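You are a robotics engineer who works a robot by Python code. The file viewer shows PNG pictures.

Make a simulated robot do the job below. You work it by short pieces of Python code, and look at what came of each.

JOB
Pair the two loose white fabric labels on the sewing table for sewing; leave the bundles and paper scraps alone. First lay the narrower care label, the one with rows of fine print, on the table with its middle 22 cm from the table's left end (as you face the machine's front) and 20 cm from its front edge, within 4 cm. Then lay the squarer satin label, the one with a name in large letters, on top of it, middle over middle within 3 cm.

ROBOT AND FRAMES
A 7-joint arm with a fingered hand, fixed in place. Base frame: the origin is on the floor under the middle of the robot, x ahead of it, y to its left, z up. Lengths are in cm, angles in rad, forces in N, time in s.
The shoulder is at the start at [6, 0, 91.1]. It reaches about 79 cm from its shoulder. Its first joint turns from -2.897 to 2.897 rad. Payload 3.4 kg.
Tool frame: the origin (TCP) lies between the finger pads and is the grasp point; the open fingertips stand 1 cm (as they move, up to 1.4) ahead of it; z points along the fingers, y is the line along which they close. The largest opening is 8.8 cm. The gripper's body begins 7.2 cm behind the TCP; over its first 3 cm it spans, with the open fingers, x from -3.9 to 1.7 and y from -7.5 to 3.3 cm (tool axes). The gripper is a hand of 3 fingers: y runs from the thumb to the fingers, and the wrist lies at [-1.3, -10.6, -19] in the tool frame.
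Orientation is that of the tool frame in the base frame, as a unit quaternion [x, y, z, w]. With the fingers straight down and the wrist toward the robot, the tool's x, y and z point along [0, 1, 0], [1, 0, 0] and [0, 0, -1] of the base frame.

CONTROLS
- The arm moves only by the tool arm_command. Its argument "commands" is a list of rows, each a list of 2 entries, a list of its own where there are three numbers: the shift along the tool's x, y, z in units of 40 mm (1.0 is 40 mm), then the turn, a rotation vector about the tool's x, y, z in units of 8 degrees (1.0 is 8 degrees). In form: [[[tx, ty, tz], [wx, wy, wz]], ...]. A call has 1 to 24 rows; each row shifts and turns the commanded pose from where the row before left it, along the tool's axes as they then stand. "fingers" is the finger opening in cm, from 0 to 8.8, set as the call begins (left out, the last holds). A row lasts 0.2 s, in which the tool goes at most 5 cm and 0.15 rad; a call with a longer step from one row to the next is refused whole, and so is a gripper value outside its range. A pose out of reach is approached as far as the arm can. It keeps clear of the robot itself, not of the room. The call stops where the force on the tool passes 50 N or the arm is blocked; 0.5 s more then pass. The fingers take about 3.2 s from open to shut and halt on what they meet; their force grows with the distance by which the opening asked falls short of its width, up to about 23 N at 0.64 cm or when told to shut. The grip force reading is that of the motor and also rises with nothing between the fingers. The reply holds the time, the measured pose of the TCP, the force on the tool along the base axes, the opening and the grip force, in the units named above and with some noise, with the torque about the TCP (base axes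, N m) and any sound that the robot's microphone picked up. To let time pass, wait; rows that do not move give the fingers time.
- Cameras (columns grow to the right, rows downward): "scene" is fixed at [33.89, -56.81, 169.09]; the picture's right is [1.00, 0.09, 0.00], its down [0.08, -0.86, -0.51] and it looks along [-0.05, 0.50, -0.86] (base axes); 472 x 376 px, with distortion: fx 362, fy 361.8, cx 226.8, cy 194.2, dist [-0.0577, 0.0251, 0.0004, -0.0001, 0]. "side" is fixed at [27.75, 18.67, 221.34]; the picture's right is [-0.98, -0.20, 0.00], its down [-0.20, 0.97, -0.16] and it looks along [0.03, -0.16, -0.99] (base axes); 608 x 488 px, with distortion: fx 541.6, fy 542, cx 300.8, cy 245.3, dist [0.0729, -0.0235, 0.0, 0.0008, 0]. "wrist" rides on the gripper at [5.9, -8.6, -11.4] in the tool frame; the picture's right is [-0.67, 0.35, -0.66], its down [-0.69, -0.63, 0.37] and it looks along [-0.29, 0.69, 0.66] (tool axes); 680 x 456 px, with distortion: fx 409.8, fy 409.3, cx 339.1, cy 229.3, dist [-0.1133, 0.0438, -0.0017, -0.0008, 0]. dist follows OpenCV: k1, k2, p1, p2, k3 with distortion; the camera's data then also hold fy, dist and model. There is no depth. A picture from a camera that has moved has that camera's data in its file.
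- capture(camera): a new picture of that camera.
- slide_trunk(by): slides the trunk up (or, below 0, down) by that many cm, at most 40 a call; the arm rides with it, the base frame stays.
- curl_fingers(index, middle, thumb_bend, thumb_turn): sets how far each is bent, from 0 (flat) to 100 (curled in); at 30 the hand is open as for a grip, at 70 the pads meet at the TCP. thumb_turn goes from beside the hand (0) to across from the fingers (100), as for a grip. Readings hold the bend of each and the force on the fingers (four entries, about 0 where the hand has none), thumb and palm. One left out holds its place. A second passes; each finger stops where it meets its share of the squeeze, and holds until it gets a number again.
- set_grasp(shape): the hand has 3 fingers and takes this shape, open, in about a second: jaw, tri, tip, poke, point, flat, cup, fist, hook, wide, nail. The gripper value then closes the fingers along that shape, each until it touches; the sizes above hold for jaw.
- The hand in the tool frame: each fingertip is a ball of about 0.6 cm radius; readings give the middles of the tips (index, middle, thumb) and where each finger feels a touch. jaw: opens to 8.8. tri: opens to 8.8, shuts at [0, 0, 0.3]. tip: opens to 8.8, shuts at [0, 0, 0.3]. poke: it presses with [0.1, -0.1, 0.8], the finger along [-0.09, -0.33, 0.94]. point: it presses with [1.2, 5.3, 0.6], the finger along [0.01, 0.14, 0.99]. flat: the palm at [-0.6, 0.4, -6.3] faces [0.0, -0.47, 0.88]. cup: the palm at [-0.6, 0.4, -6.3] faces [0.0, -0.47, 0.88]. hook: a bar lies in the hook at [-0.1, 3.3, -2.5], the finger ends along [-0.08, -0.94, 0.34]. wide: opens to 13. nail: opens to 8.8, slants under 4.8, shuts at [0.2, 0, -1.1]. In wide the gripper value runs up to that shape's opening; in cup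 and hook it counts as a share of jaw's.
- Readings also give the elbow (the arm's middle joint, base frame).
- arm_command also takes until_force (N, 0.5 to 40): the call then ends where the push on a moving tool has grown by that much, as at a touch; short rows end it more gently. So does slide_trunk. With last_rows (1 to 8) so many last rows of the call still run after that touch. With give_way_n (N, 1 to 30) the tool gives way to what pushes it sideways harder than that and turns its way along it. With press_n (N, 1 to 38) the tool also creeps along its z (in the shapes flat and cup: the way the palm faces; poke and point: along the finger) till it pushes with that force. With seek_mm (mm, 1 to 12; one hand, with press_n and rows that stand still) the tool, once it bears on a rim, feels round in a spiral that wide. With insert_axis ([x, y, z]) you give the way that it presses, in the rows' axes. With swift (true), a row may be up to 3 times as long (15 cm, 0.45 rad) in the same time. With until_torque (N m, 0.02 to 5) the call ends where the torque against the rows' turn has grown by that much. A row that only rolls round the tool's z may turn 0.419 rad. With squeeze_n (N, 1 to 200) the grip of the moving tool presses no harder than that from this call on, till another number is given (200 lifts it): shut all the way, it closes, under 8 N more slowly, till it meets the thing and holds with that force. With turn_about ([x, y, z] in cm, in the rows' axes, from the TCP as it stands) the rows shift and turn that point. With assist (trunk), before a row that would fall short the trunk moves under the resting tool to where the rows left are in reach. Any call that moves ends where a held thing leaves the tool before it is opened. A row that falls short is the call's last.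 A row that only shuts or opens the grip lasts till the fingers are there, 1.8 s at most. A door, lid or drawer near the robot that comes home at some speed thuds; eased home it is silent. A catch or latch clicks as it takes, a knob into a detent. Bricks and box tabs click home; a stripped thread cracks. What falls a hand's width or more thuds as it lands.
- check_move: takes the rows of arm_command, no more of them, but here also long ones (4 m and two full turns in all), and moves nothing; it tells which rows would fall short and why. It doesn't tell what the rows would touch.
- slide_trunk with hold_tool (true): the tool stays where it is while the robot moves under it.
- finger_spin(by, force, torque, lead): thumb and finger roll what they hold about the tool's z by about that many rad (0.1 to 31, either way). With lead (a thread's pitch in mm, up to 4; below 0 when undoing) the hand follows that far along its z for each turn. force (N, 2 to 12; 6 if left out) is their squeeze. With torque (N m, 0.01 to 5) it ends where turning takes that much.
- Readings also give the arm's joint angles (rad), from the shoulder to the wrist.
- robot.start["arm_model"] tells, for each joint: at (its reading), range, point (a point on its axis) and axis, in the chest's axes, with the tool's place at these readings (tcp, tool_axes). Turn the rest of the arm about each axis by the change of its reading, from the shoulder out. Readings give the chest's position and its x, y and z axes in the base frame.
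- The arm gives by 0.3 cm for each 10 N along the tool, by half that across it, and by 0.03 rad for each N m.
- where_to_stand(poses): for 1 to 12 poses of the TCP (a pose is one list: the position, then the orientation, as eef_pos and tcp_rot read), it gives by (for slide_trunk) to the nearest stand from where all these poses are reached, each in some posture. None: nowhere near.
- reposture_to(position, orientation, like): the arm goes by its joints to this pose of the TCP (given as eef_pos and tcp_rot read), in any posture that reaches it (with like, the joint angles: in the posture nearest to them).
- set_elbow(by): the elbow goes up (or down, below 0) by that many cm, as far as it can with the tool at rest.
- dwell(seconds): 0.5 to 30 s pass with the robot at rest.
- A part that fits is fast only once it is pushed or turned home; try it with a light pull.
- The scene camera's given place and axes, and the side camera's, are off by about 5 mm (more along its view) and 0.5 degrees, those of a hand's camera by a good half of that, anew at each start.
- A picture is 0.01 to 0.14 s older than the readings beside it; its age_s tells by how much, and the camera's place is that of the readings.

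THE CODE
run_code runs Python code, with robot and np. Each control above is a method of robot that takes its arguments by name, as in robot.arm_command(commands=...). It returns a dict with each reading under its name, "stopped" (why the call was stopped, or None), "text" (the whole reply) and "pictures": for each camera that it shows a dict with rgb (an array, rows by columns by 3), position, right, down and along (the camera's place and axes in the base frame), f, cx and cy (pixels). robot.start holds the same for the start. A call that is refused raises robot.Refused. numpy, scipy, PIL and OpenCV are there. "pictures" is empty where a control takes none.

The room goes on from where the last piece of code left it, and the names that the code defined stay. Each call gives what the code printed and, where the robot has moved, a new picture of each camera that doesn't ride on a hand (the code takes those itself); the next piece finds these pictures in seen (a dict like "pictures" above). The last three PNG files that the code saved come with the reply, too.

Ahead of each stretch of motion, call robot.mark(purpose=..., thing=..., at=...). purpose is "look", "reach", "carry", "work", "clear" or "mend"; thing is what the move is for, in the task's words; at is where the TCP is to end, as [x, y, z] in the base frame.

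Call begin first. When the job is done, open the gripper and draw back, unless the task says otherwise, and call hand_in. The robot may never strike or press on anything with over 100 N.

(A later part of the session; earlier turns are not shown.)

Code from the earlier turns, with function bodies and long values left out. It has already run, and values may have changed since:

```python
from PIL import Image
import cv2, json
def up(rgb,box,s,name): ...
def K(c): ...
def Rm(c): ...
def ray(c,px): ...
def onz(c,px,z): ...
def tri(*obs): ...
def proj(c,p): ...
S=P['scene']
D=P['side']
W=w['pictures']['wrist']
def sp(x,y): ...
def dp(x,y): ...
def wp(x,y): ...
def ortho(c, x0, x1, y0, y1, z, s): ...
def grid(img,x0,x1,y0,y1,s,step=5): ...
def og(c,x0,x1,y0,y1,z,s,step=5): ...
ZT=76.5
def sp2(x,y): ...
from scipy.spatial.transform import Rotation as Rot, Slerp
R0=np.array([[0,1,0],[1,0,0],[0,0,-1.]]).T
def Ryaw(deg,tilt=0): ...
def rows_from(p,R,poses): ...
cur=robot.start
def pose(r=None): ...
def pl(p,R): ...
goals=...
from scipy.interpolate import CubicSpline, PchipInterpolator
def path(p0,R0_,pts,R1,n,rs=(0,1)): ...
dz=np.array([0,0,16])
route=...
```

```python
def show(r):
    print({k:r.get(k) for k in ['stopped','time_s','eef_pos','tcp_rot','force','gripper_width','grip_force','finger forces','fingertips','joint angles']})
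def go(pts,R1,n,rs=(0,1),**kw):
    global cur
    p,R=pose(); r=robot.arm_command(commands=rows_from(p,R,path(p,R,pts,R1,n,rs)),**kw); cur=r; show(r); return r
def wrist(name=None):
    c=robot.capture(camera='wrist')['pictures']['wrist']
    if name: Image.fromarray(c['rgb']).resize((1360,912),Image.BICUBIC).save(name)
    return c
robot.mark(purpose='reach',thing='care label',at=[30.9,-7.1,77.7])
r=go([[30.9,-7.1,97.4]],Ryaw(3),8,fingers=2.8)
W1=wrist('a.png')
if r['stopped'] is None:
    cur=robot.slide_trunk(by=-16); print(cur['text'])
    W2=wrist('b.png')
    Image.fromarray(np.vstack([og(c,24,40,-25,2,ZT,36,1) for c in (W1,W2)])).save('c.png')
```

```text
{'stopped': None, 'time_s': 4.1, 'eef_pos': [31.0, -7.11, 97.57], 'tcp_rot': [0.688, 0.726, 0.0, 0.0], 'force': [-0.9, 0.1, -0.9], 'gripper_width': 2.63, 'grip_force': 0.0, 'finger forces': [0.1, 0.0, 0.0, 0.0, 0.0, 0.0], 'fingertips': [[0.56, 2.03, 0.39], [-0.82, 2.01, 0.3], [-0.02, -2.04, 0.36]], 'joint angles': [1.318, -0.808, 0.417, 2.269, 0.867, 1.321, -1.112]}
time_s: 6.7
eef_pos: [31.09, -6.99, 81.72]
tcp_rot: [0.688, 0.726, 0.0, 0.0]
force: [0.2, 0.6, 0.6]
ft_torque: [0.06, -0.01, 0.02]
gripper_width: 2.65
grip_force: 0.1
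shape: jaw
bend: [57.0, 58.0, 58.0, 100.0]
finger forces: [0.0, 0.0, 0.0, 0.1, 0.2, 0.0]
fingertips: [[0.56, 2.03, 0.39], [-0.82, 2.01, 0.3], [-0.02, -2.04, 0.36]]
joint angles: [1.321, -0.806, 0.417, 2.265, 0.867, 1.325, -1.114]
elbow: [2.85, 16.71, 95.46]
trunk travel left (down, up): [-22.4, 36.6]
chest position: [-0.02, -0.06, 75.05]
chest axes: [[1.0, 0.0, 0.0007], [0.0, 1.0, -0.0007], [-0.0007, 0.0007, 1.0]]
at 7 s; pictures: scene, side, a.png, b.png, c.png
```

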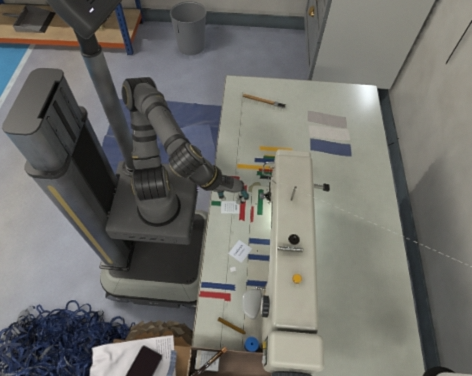

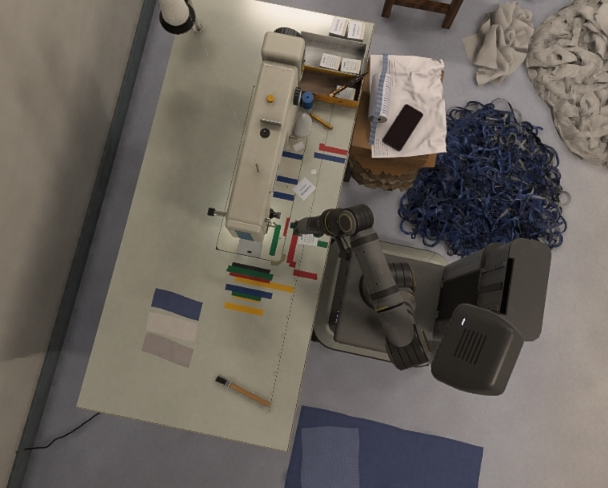

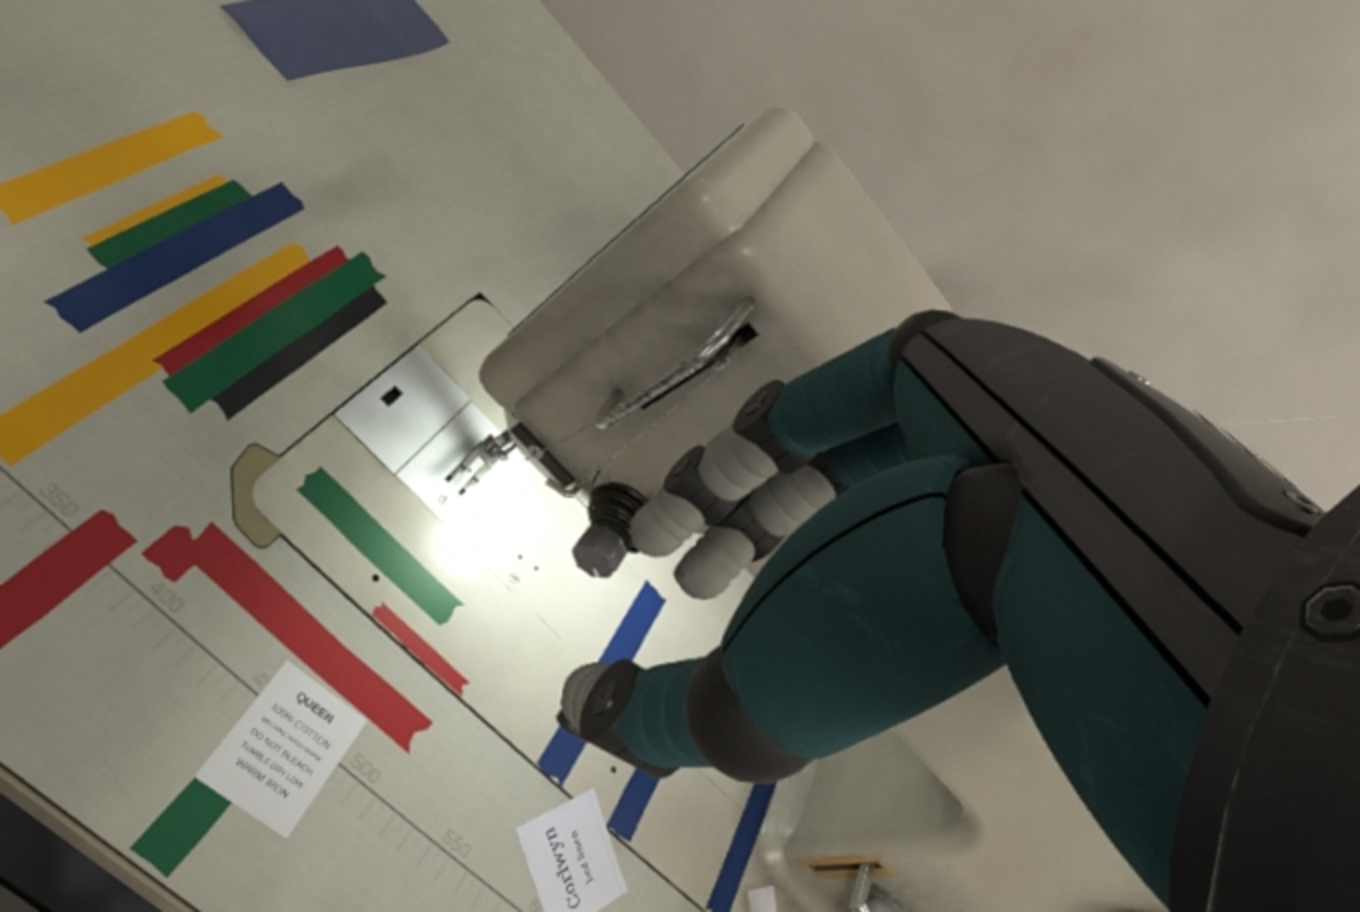

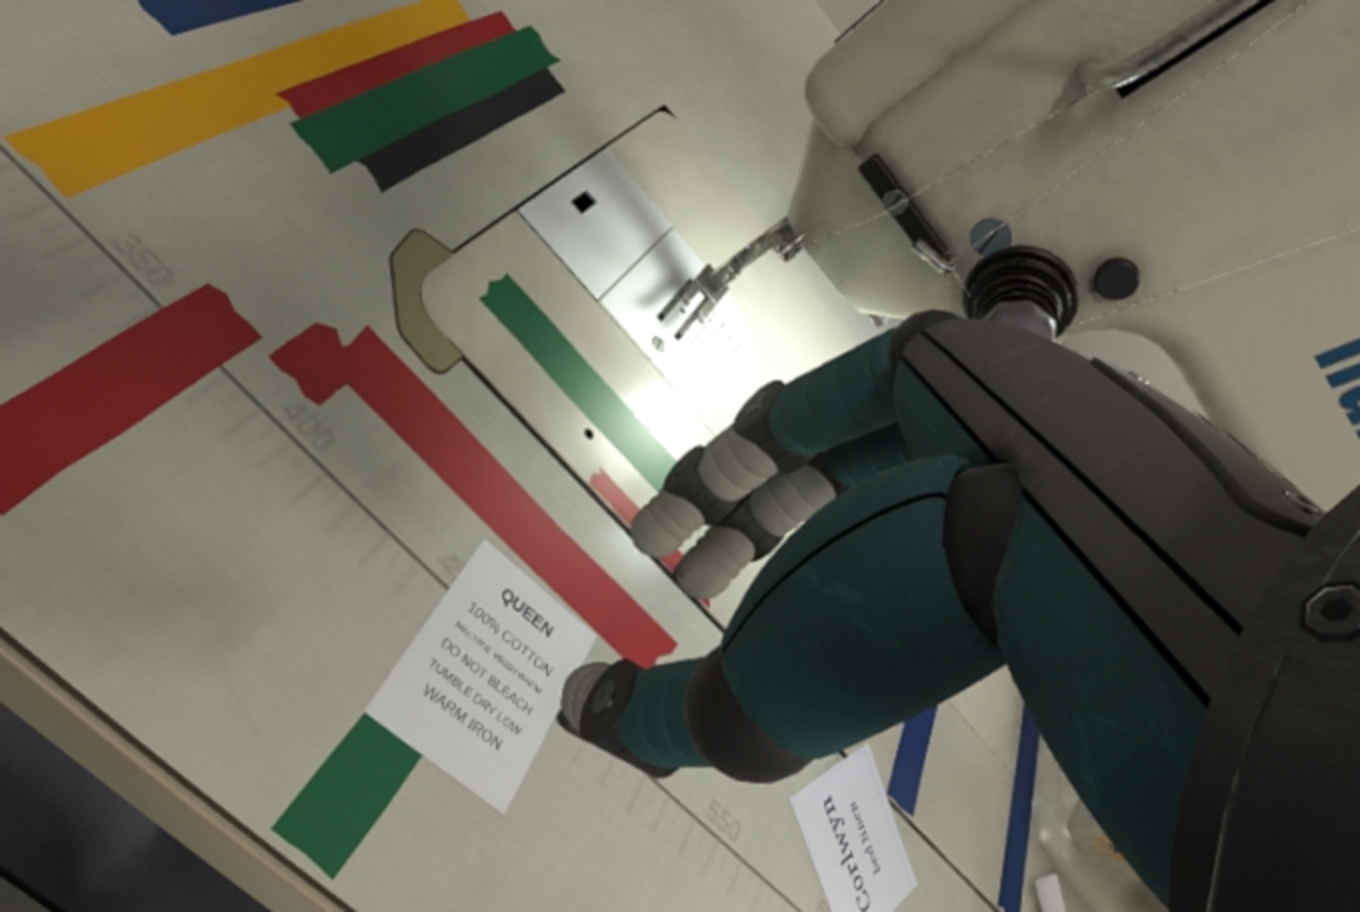

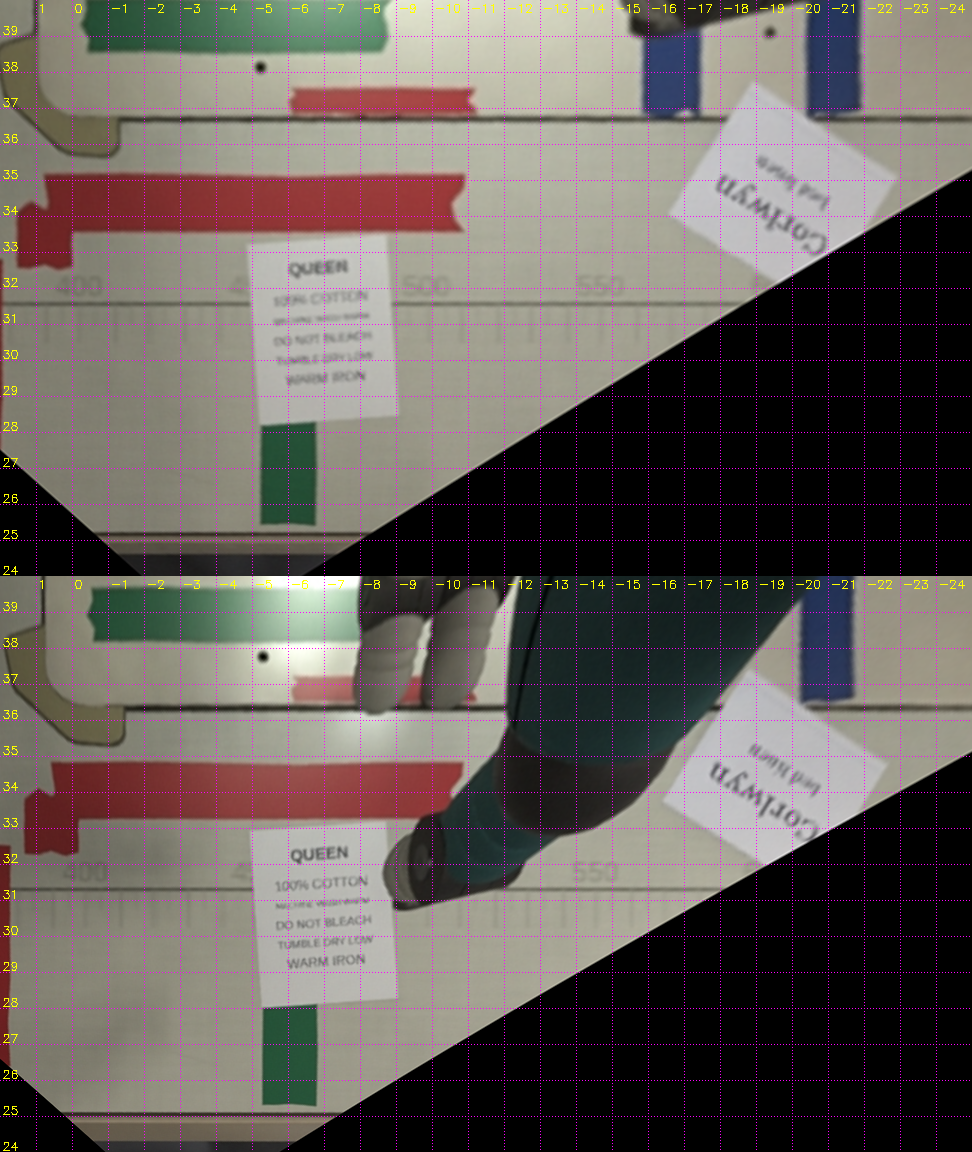

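```python
from scipy.optimize import least_squares
RW={0:Rot.from_quat(robot.start['tcp_rot']),1:Rot.from_quat(r['tcp_rot']),2:Rot.from_quat(cur['tcp_rot'])}
cams={0:W,1:W1,2:W2}
feat={
'c1':{0:(190,720),1:(287,659),2:(485,539)},
'c2':{0:(282,772),1:(367,720),2:(598,638)},
'c3':{1:(285,838),2:(503,814)},
'c4':{0:(83,861),1:(195,775),2:(364,711)},
'g1':{1:(131,849),2:(272,829)},
'g2':{1:(168,877),2:(333,880)},
'dot':{0:(289,621),1:(375,578),2:(589,434)},
'sq':{0:(303,417),1:(391,396),2:(583,202)},
'red':{0:(96,573),1:(211,521),2:(367,324)},
'blk':{0:(114,458),1:(227,420),2:(382,192)},
'blk2':{0:(297,314),1:(387,302),2:(566,91)},
'red2':{1:(137,540),2:(262,337)},
'cor':{0:(403,297),1:(480,293),2:(665,105)},
's1':{0:(457,881),1:(516,830),2:(790,798)},
's3':{1:(628,891),2:(917,884)},
'yel':{1:(10,466),2:(70,199)},
}
def corr(c,R,x):
    c=dict(c); dR=R*Rot.from_rotvec(x[:3])*R.inv()
    for k in('right','down','along'): c[k]=dR.apply(c[k])
    c['position']=c['position']+R.apply(x[3:6]); return c
names=list(feat)
p2,R2=pose()
def res(x):
    out=[]
    cc={k:corr(cams[k],RW[k],x) for k in cams}
    for k in cc: cc[k]['position']=cc[k]['position']+x[7+3*k:10+3*k]
    for i,n in enumerate(names):
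        p=[*x[16+2*i:18+2*i],x[6]]
        for k,px in feat[n].items(): out+=list((proj(cc[k],p)[0]-wp(*px))/0.7)
    out+=list(x[:3]/0.005)+list(x[3:6]/0.3)+list(x[7:16]/0.06)
    return np.array(out)
x0=np.r_[np.zeros(6),76.3,np.zeros(9),np.concatenate([onz(W2,wp(*feat[n][2]),76.3)[:2] for n in names])]
sol=least_squares(res,x0); X=sol.x
print(np.degrees(X[:3]),X[3:7],X[7:16],np.sqrt(np.mean(sol.fun**2)), np.sqrt(np.diag(np.linalg.inv(sol.jac.T@sol.jac)))[:7])
F={n:X[16+2*i:18+2*i] for i,n in enumerate(names)};print(F)
print(np.mean([F[k] for k in('c1','c2','c3','c4')],0),(F['s1']+F['s3'])/2)
im=cv2.resize(W2['rgb'],None,fx=4,fy=4,interpolation=cv2.INTER_CUBIC)
for c,col in((W2,(255,0,0)),(corr(W2,R2,X),(0,255,0))):
    for t in cur['fingertips']:
        q=p2+R2.apply(t); u=proj(c,q)[0]; rad=0.6/np.linalg.norm(q-c['position'])*410*4
        cv2.circle(im,(int((u[0]+.5)*4),int((u[1]+.5)*4)),int(rad),col,1)
Image.fromarray(im[800:1650,900:1800]).save('a.png')
```

```text
[ 0.06 -0.13  0.05] [-0.   -0.04 -0.   75.68] [-0.    0.03 -0.   -0.02 -0.07  0.    0.02  0.05 -0.  ] 0.5793854315596844 [0.   0.   0.   0.3  0.29 0.3  0.34]
{'c1': array([33.42, -5.11]), 'c2': array([33.73, -9.05]), 'c3': array([28.53, -9.39]), 'c4': array([28.28, -5.47]), 'g1': array([25.45, -5.5 ]), 'g2': array([25.42, -7.05]), 'dot': array([38.45, -5.5 ]), 'sq': array([45.69, -0.23]), 'red': array([35.42,  0.7 ]), 'blk': array([38.96,  3.34]), 'blk2': array([49.42,  3.32]), 'red2': array([33.  ,  1.89]), 'cor': array([54.62,  0.85]), 's1': array([ 34.28, -17.19]), 's3': array([ 35.36, -23.72]), 'yel': array([31.99,  6.47])}
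[30.99 -7.26] [ 34.82 -20.46]
at 7 s; pictures: a.png
```

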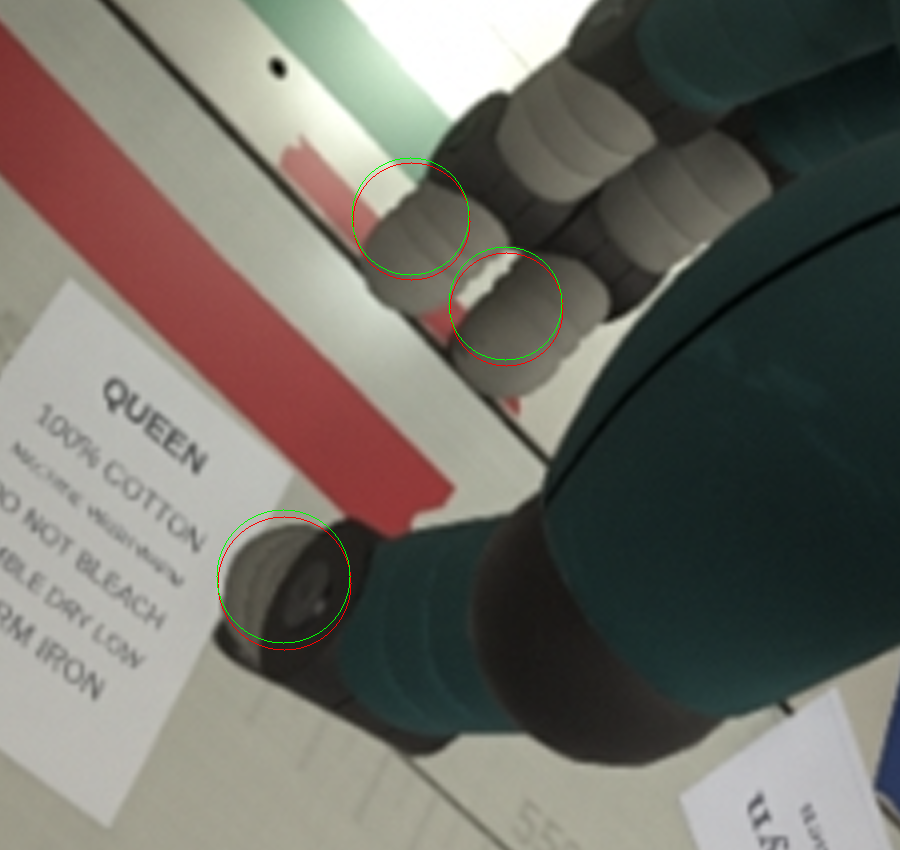

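```python
ZT=75.8
XC=X[:6].copy(); XC[3:6]+=-0.27*np.array([-0.69,-0.63,0.37])
def wc(name=None):
    return corr(wrist(name),pose()[1],XC)
robot.mark(purpose='reach',thing='care label',at=[31.1,-7.05,76.8])
r=go([[31.12,-7.05,76.2]],Ryaw(3.5),14,until_force=2.5)
print(r['text'])
W3=wc('a.png')
up(W3['rgb'],(220,180,460,420),4,'b.png')
```

```text
{'stopped': "stopped in row 13: the force on the tool changed by as much as was asked; the commanded pose now lies on the row's line, as far along as the tool got", 'time_s': 9.8, 'eef_pos': [30.97, -7.35, 77.13], 'tcp_rot': [0.688, 0.726, 0.0, 0.0], 'force': [-0.2, -0.6, 0.7], 'gripper_width': 2.65, 'grip_force': 0.0, 'finger forces': [0.0, 0.0, 0.0, 0.0, 0.0, 0.0], 'fingertips': [[0.56, 2.03, 0.39], [-0.82, 2.01, 0.3], [0.02, -2.1, 0.26]], 'joint angles': [1.33, -0.829, 0.466, 2.416, 0.935, 1.227, -1.206]}
time_s: 9.8
eef_pos: [30.97, -7.35, 77.13]
tcp_rot: [0.688, 0.726, 0.0, 0.0]
force: [-0.2, -0.6, 0.7]
ft_torque: [-0.02, -0.01, -0.02]
gripper_width: 2.65
grip_force: 0.0
shape: jaw
bend: [57.0, 58.0, 58.0, 100.0]
finger forces: [0.0, 0.0, 0.0, 0.0, 0.0, 0.0]
fingertips: [[0.56, 2.03, 0.39], [-0.82, 2.01, 0.3], [0.02, -2.1, 0.26]]
joint angles: [1.33, -0.829, 0.466, 2.416, 0.935, 1.227, -1.206]
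elbow: [3.28, 17.1, 94.84]
joints allow a turn about the tool's z of: [3.665, -2.793]
trunk travel left (down, up): [-22.4, 36.6]
chest position: [-0.05, 0.21, 74.99]
chest axes: [[1.0, 0.0, 0.0008], [0.0, 1.0, -0.0007], [-0.0008, 0.0007, 1.0]]
stopped in row 13: the force on the tool changed by as much as was asked; the commanded pose now lies on the row's line, as far along as the tool got
at 10 s; pictures: scene, side, a.png, b.png
```

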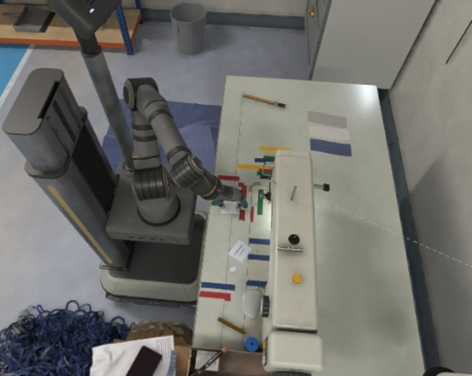

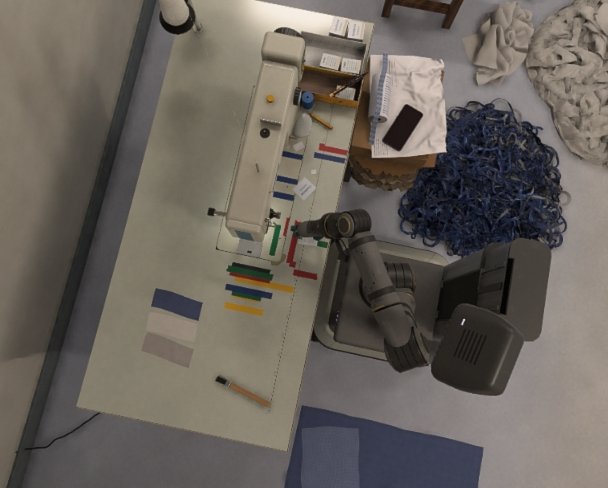

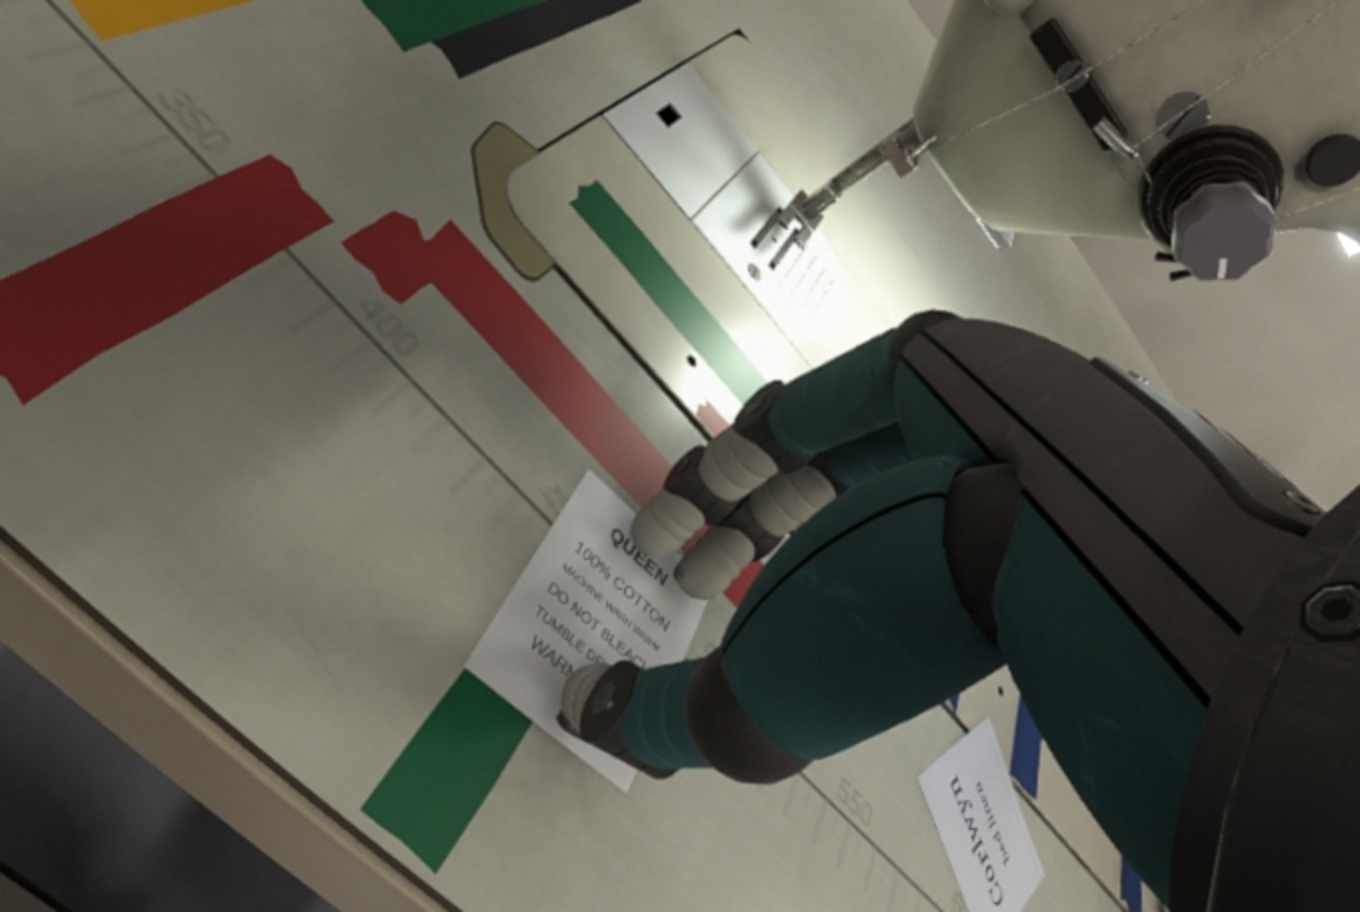

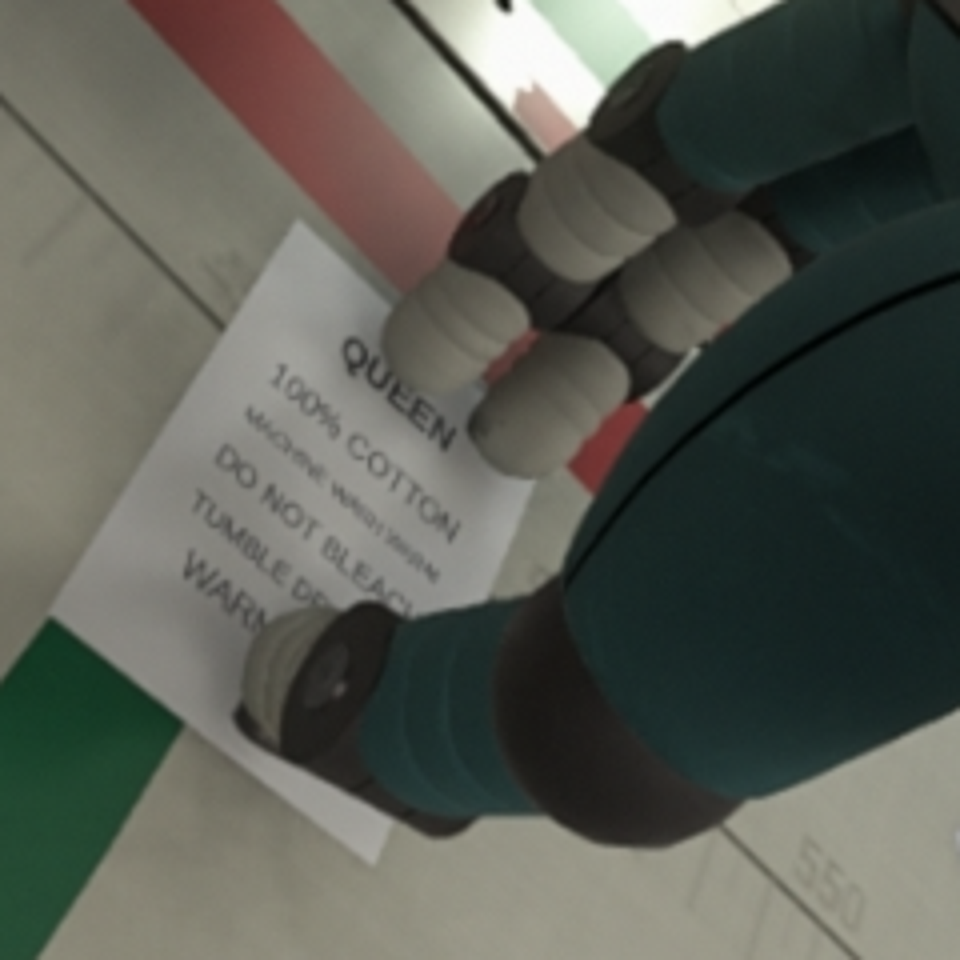

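```python
Z=[[0,0,0],[0,0,0]]
robot.mark(purpose='reach',thing='care label',at=[31.0,-7.3,76.9])
cur=robot.arm_command(commands=[Z]*3,press_n=5); show(cur)
cur=robot.arm_command(commands=[Z]*6,press_n=5,fingers=0); print(cur['text'])
W4=wc()
up(W4['rgb'],(220,180,460,420),4,'b.png')
```

```text
{'stopped': None, 'time_s': 10.9, 'eef_pos': [30.98, -7.34, 77.1], 'tcp_rot': [0.688, 0.726, 0.0, 0.001], 'force': [0.2, 1.0, 7.5], 'gripper_width': 2.72, 'grip_force': 0.1, 'finger forces': [0.0, 0.0, 0.0, 0.0, 1.8, 0.1], 'fingertips': [[0.42, 2.0, 0.32], [-0.82, 2.01, 0.3], [-0.02, -2.02, 0.27]], 'joint angles': [1.326, -0.829, 0.466, 2.417, 0.939, 1.223, -1.208]}
time_s: 13.8
eef_pos: [30.99, -7.32, 77.12]
tcp_rot: [0.688, 0.726, -0.001, 0.001]
force: [-1.3, 0.6, 6.1]
mean force: [-0.34, 0.68, 4.72]
ft_torque: [0.0, 0.06, -0.03]
gripper_width: 0.0
grip_force: 23.4
shape: jaw
bend: [71.0, 71.0, 70.0, 100.0]
finger forces: [0.0, 0.0, 0.1, 0.1, 0.5, 0.0]
fingertips: [[0.43, 0.05, 0.29], [-0.94, 0.06, 0.34], [-0.08, -0.47, 0.26]]
touch: [-, -, [0.13, -0.78, 1.1]]
joint angles: [1.325, -0.829, 0.466, 2.416, 0.935, 1.222, -1.204]
elbow: [3.29, 16.94, 94.98]
joints allow a turn about the tool's z of: [3.665, -2.793]
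trunk travel left (down, up): [-22.4, 36.6]
chest position: [-0.07, 0.22, 75.0]
chest axes: [[1.0, 0.0, 0.0011], [0.0, 1.0, -0.0009], [-0.0011, 0.0009, 1.0]]
at 14 s; pictures: scene, side, b.png
```

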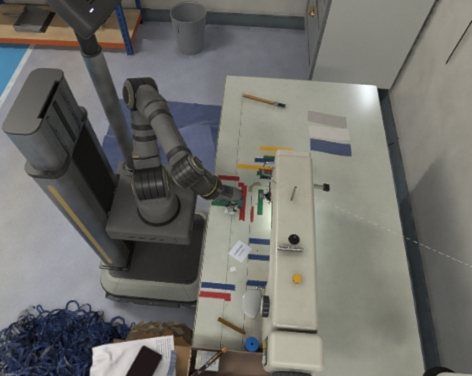

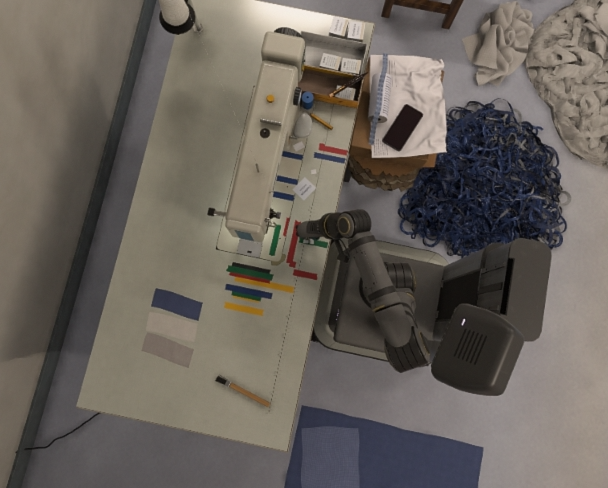

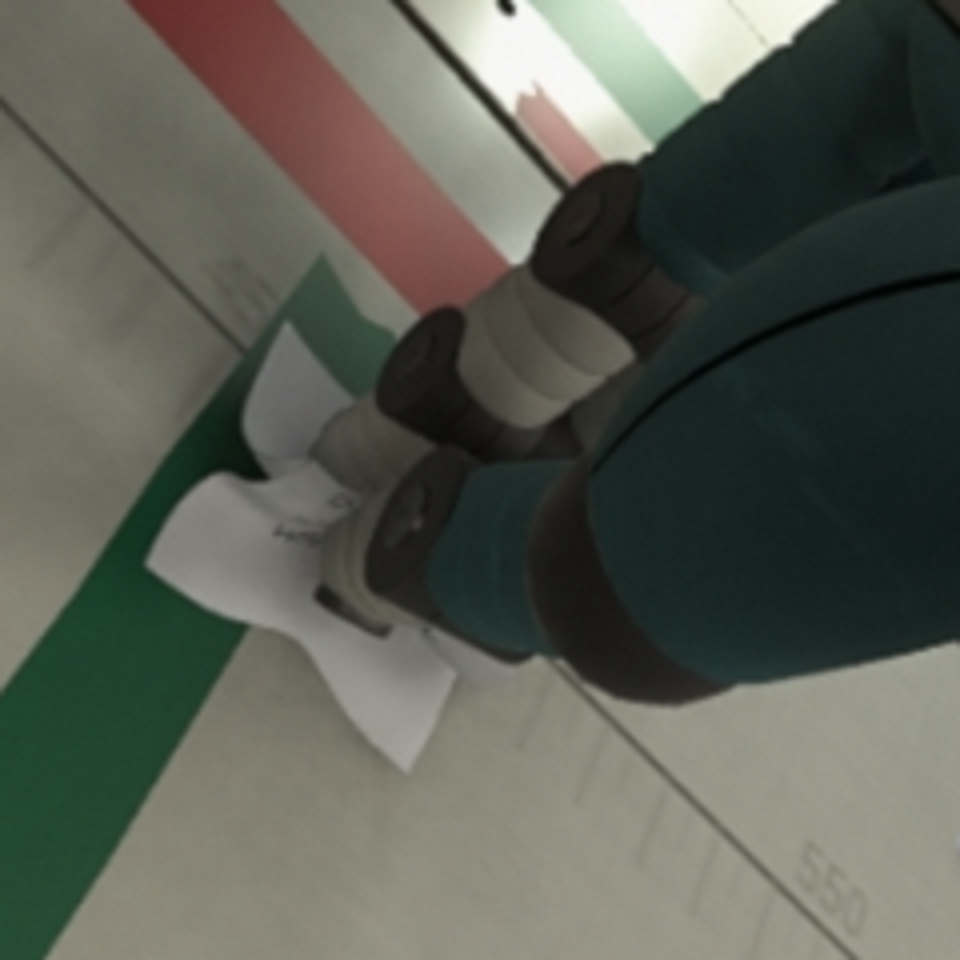

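```python
print('FL',onz(S,sp(186,62),ZT),onz(D,(60+912.5/4-.5,250+806.5/4-.5),ZT),'BL',onz(S,sp(787,101),ZT),onz(D,(60+66.5/4-.5,250+628.5/4-.5),ZT))
print('front edge wrist',onz(W3,wp(0,535),ZT),onz(W3,wp(440,905),ZT))
print('care by scene',np.mean([onz(S,sp2(*p),ZT) for p in [(252,130),(475,136),(470,287),(250,280)]],0),'side',(onz(D,dp(479,918),ZT)+onz(D,dp(548,985),ZT))/2)
robot.mark(purpose='carry',thing='care label',at=[45.0,26.2,77.2])
r=go([[31.0,-7.3,78.5],[31.1,-6.6,81.5]],Ryaw(3),6)
W5=wc('a.png')
```

```text
FL [24.06 49.11 75.8 ] [25.06 48.29 75.8 ] BL [79.8  49.45 75.8 ] [80.34 48.29 75.8 ]
front edge wrist [25.31  0.82 75.8 ] [25.24 -7.16 75.8 ]
care by scene [30.19 -6.45 75.8 ] side [31.   -6.75 75.8 ]
{'stopped': None, 'time_s': 15.5, 'eef_pos': [31.04, -6.38, 81.32], 'tcp_rot': [0.687, 0.726, 0.001, -0.002], 'force': [0.2, 0.5, -1.2], 'gripper_width': 0.0, 'grip_force': 23.2, 'finger forces': [0.0, 0.0, 0.0, 0.1, 0.1, 0.0], 'fingertips': [[0.43, 0.05, 0.29], [-0.94, 0.06, 0.34], [-0.08, -0.47, 0.26]], 'joint angles': [1.337, -0.833, 0.436, 2.281, 0.89, 1.337, -1.112]}
at 16 s; pictures: scene, side, a.png
```

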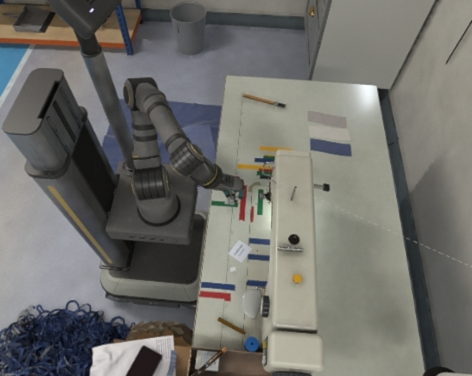

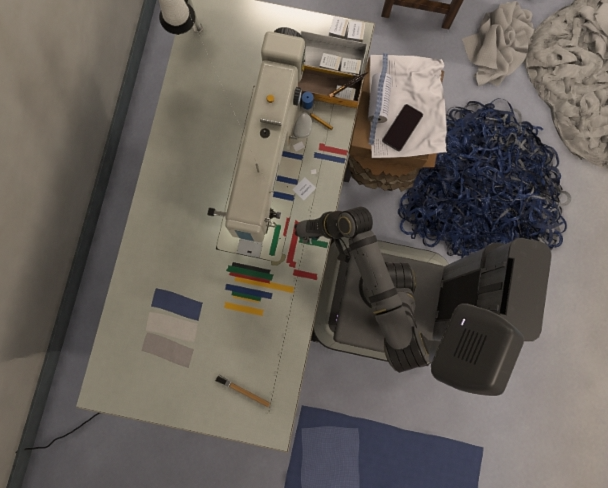

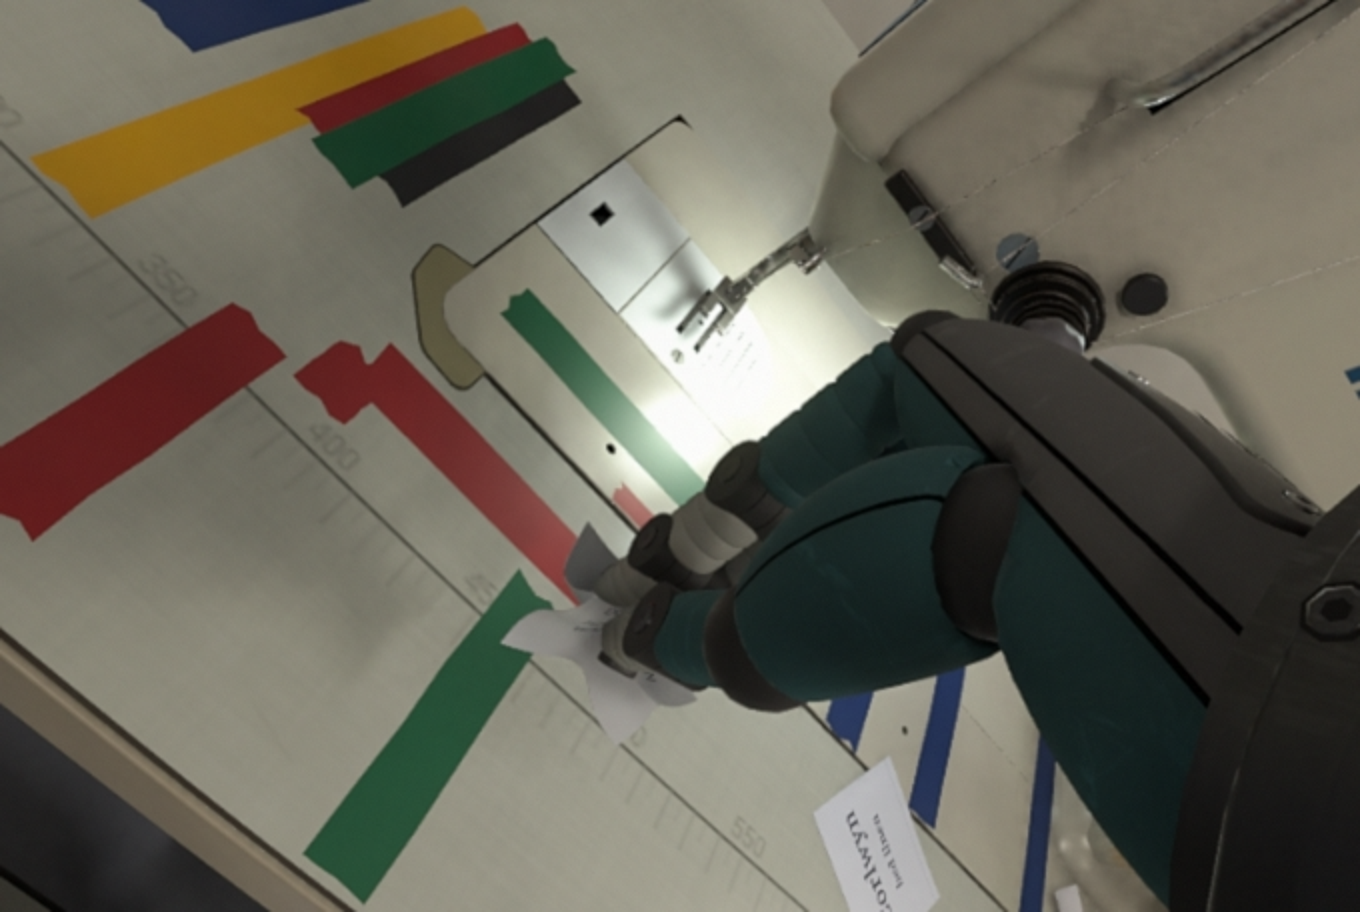

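```python
p,R=pose()
pts=[[32.6,3,82],[38,15,82],[44.0,24.8,80.2],[45,26.1,78.2]]
ck=robot.check_move(commands=rows_from(p,R,path(p,R,pts,Ryaw(0),18)))['text'];print(ck)
if ck.startswith('every'):
    r=go(pts,Ryaw(0),18)
    if r['stopped'] is None:
        r=go([[45,26.1,77.15]],Ryaw(0),4,until_force=2.5)
    W6=wc('a.png')
```

```text
every row is in reach
fingertips at the last pose, as now bent (base frame): [[45.1, 26.5, 77.8], [45.1, 25.0, 77.8], [44.5, 25.9, 77.8]]
{'stopped': None, 'time_s': 19.6, 'eef_pos': [45.07, 26.04, 77.95], 'tcp_rot': [0.705, 0.709, -0.001, 0.0], 'force': [0.2, 0.7, 0.4], 'gripper_width': 0.0, 'grip_force': 22.8, 'finger forces': [0.1, 0.0, 0.0, 0.1, 0.0, 0.1], 'fingertips': [[0.49, -0.03, 0.34], [-0.94, 0.06, 0.34], [-0.08, -0.47, 0.26]], 'joint angles': [1.408, -1.189, 1.185, 1.665, 1.183, 1.248, -0.084]}
{'stopped': None, 'time_s': 20.9, 'eef_pos': [44.82, 26.03, 77.15], 'tcp_rot': [0.708, 0.706, -0.003, 0.0], 'force': [-0.1, 0.2, 0.4], 'gripper_width': 0.0, 'grip_force': 23.4, 'finger forces': [0.0, 0.0, 0.0, 0.1, 0.1, 0.1], 'fingertips': [[0.49, -0.03, 0.34], [-0.94, 0.06, 0.34], [-0.08, -0.47, 0.26]], 'joint angles': [1.398, -1.199, 1.196, 1.684, 1.185, 1.232, -0.077]}
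at 21 s; pictures: scene, side, a.png
```

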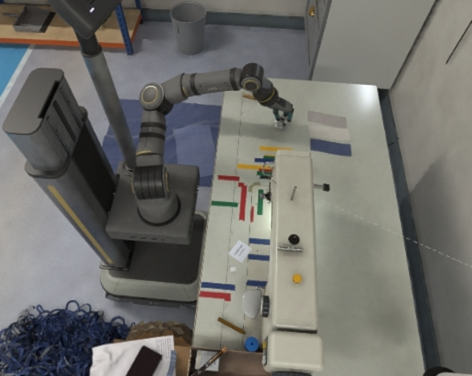

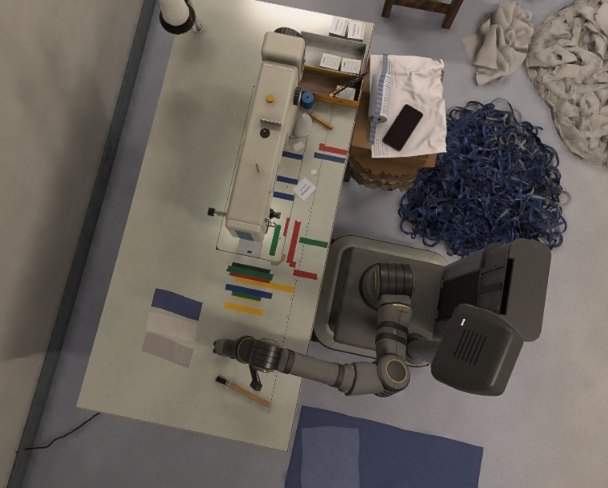

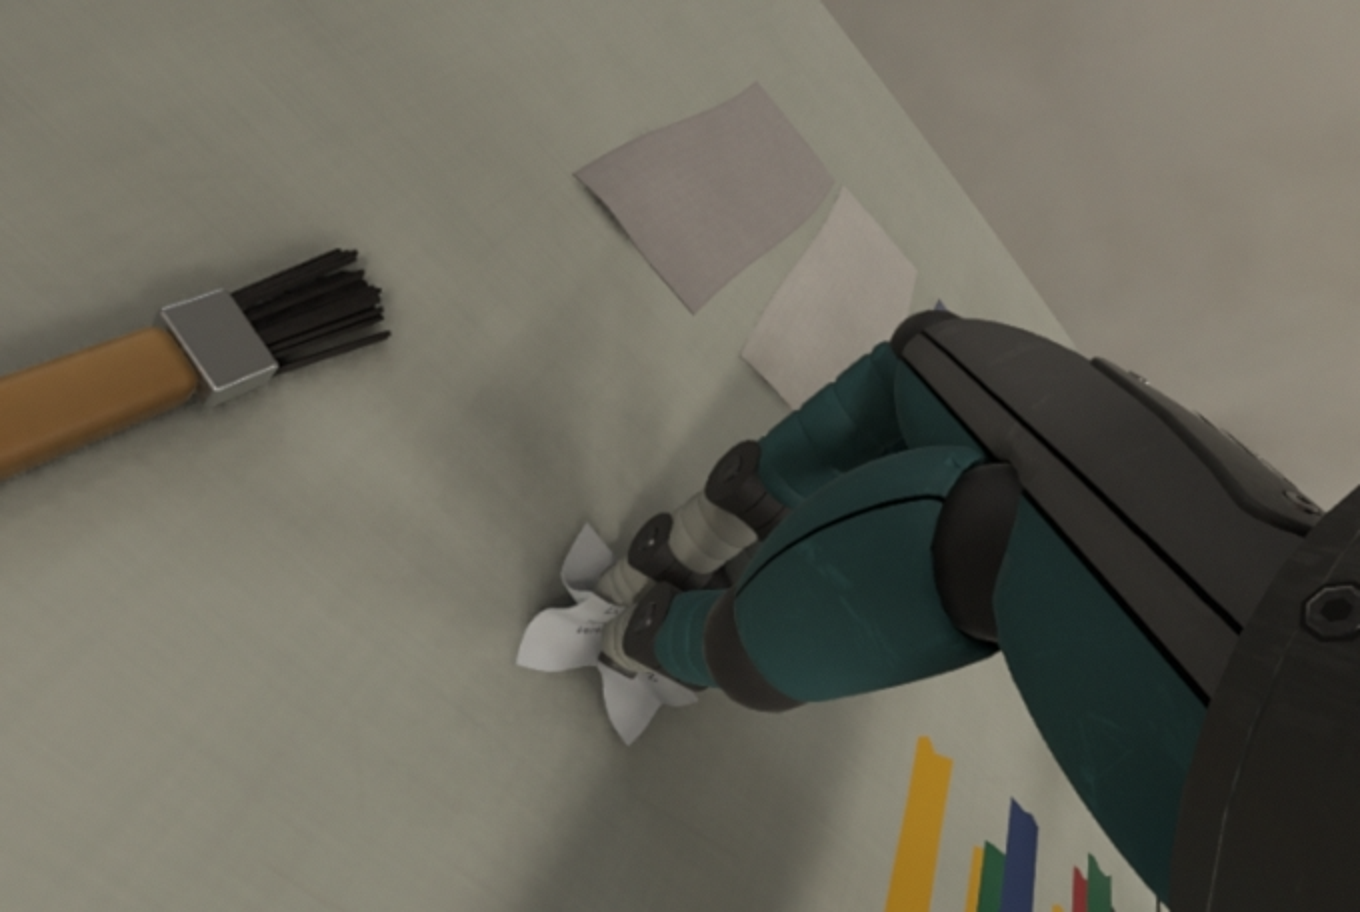

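```python
robot.mark(purpose='clear',thing='care label',at=[44.0,24.5,81.5])
cur=robot.arm_command(commands=[Z]*4,fingers=2.9); show(cur)
W7=wc()
up(W7['rgb'],(220,180,460,420),4,'b.png')
```

```text
{'stopped': None, 'time_s': 22.4, 'eef_pos': [44.83, 26.03, 77.13], 'tcp_rot': [0.708, 0.706, -0.003, 0.0], 'force': [-0.6, -0.1, -0.6], 'gripper_width': 3.01, 'grip_force': 0.0, 'finger forces': [0.0, 0.1, 0.1, 0.0, 0.0, 0.0], 'fingertips': [[0.48, 2.13, 0.3], [-0.92, 2.03, 0.21], [-0.02, -2.12, 0.25]], 'joint angles': [1.398, -1.199, 1.196, 1.684, 1.187, 1.232, -0.077]}
at 22 s; pictures: scene, side, b.png
```

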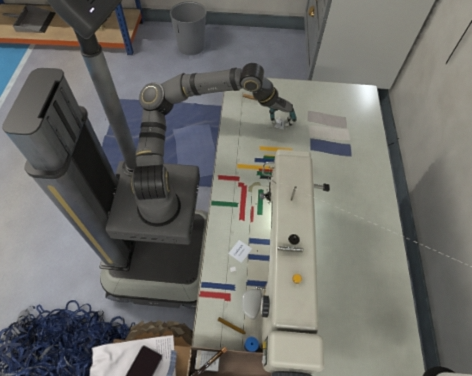

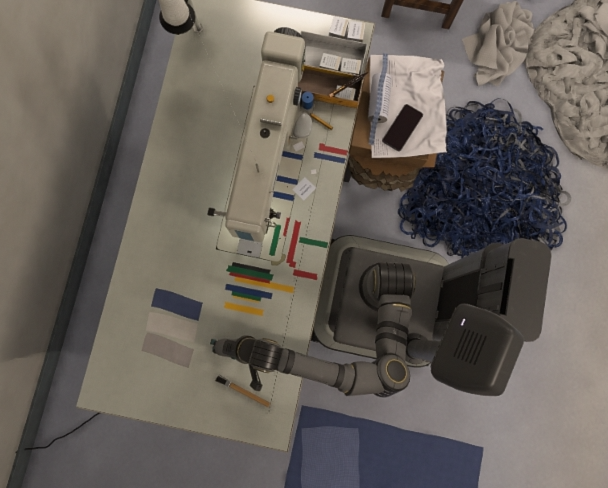

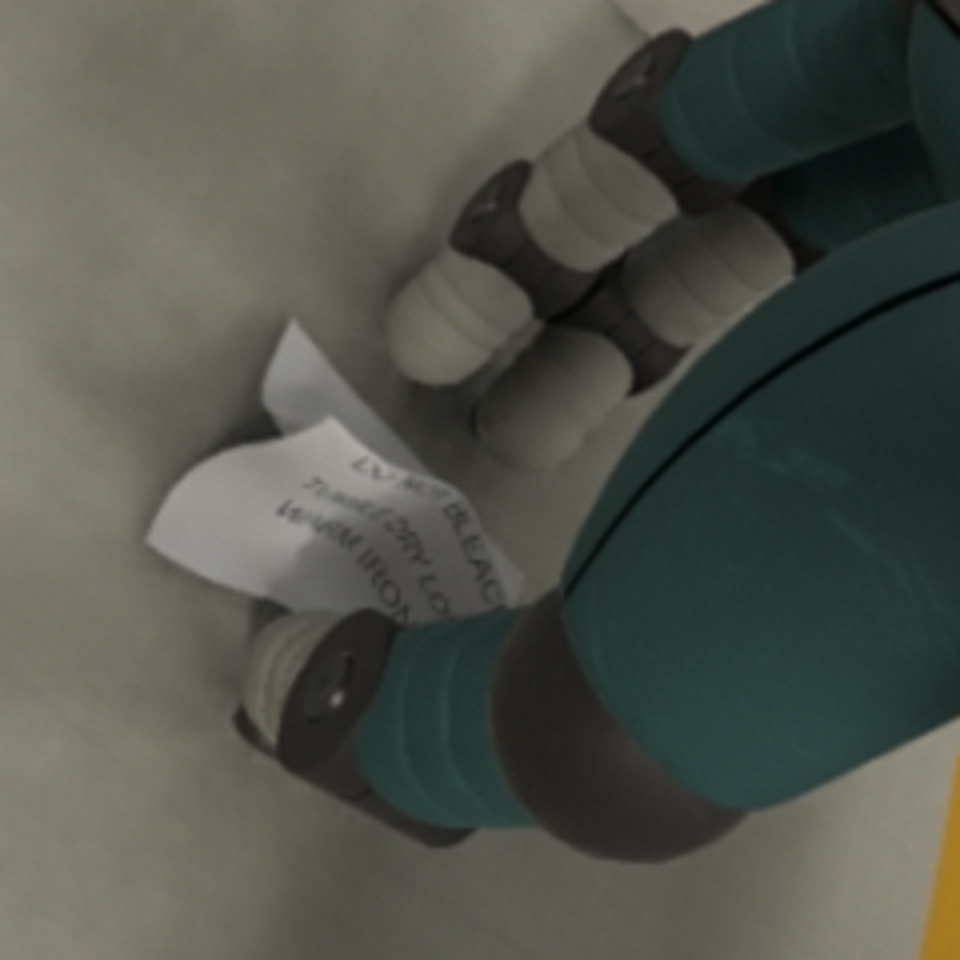

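```python
import time
time.sleep(1.5)
rr=robot.capture(camera='wrist'); print(rr['text'])
W8=corr(rr['pictures']['wrist'],pose()[1],XC)
up(W8['rgb'],(220,180,460,420),4,'a.png')
S8=robot.capture(camera='scene')['pictures']['scene']
up(S8['rgb'],(255,95,310,145),16,'b.png')
Image.fromarray(og(W8,40,50,21,31,ZT+0.1,80,1)).save('c.png')
```

```text
taken
at 22 s; pictures: a.png, b.png, c.png
```

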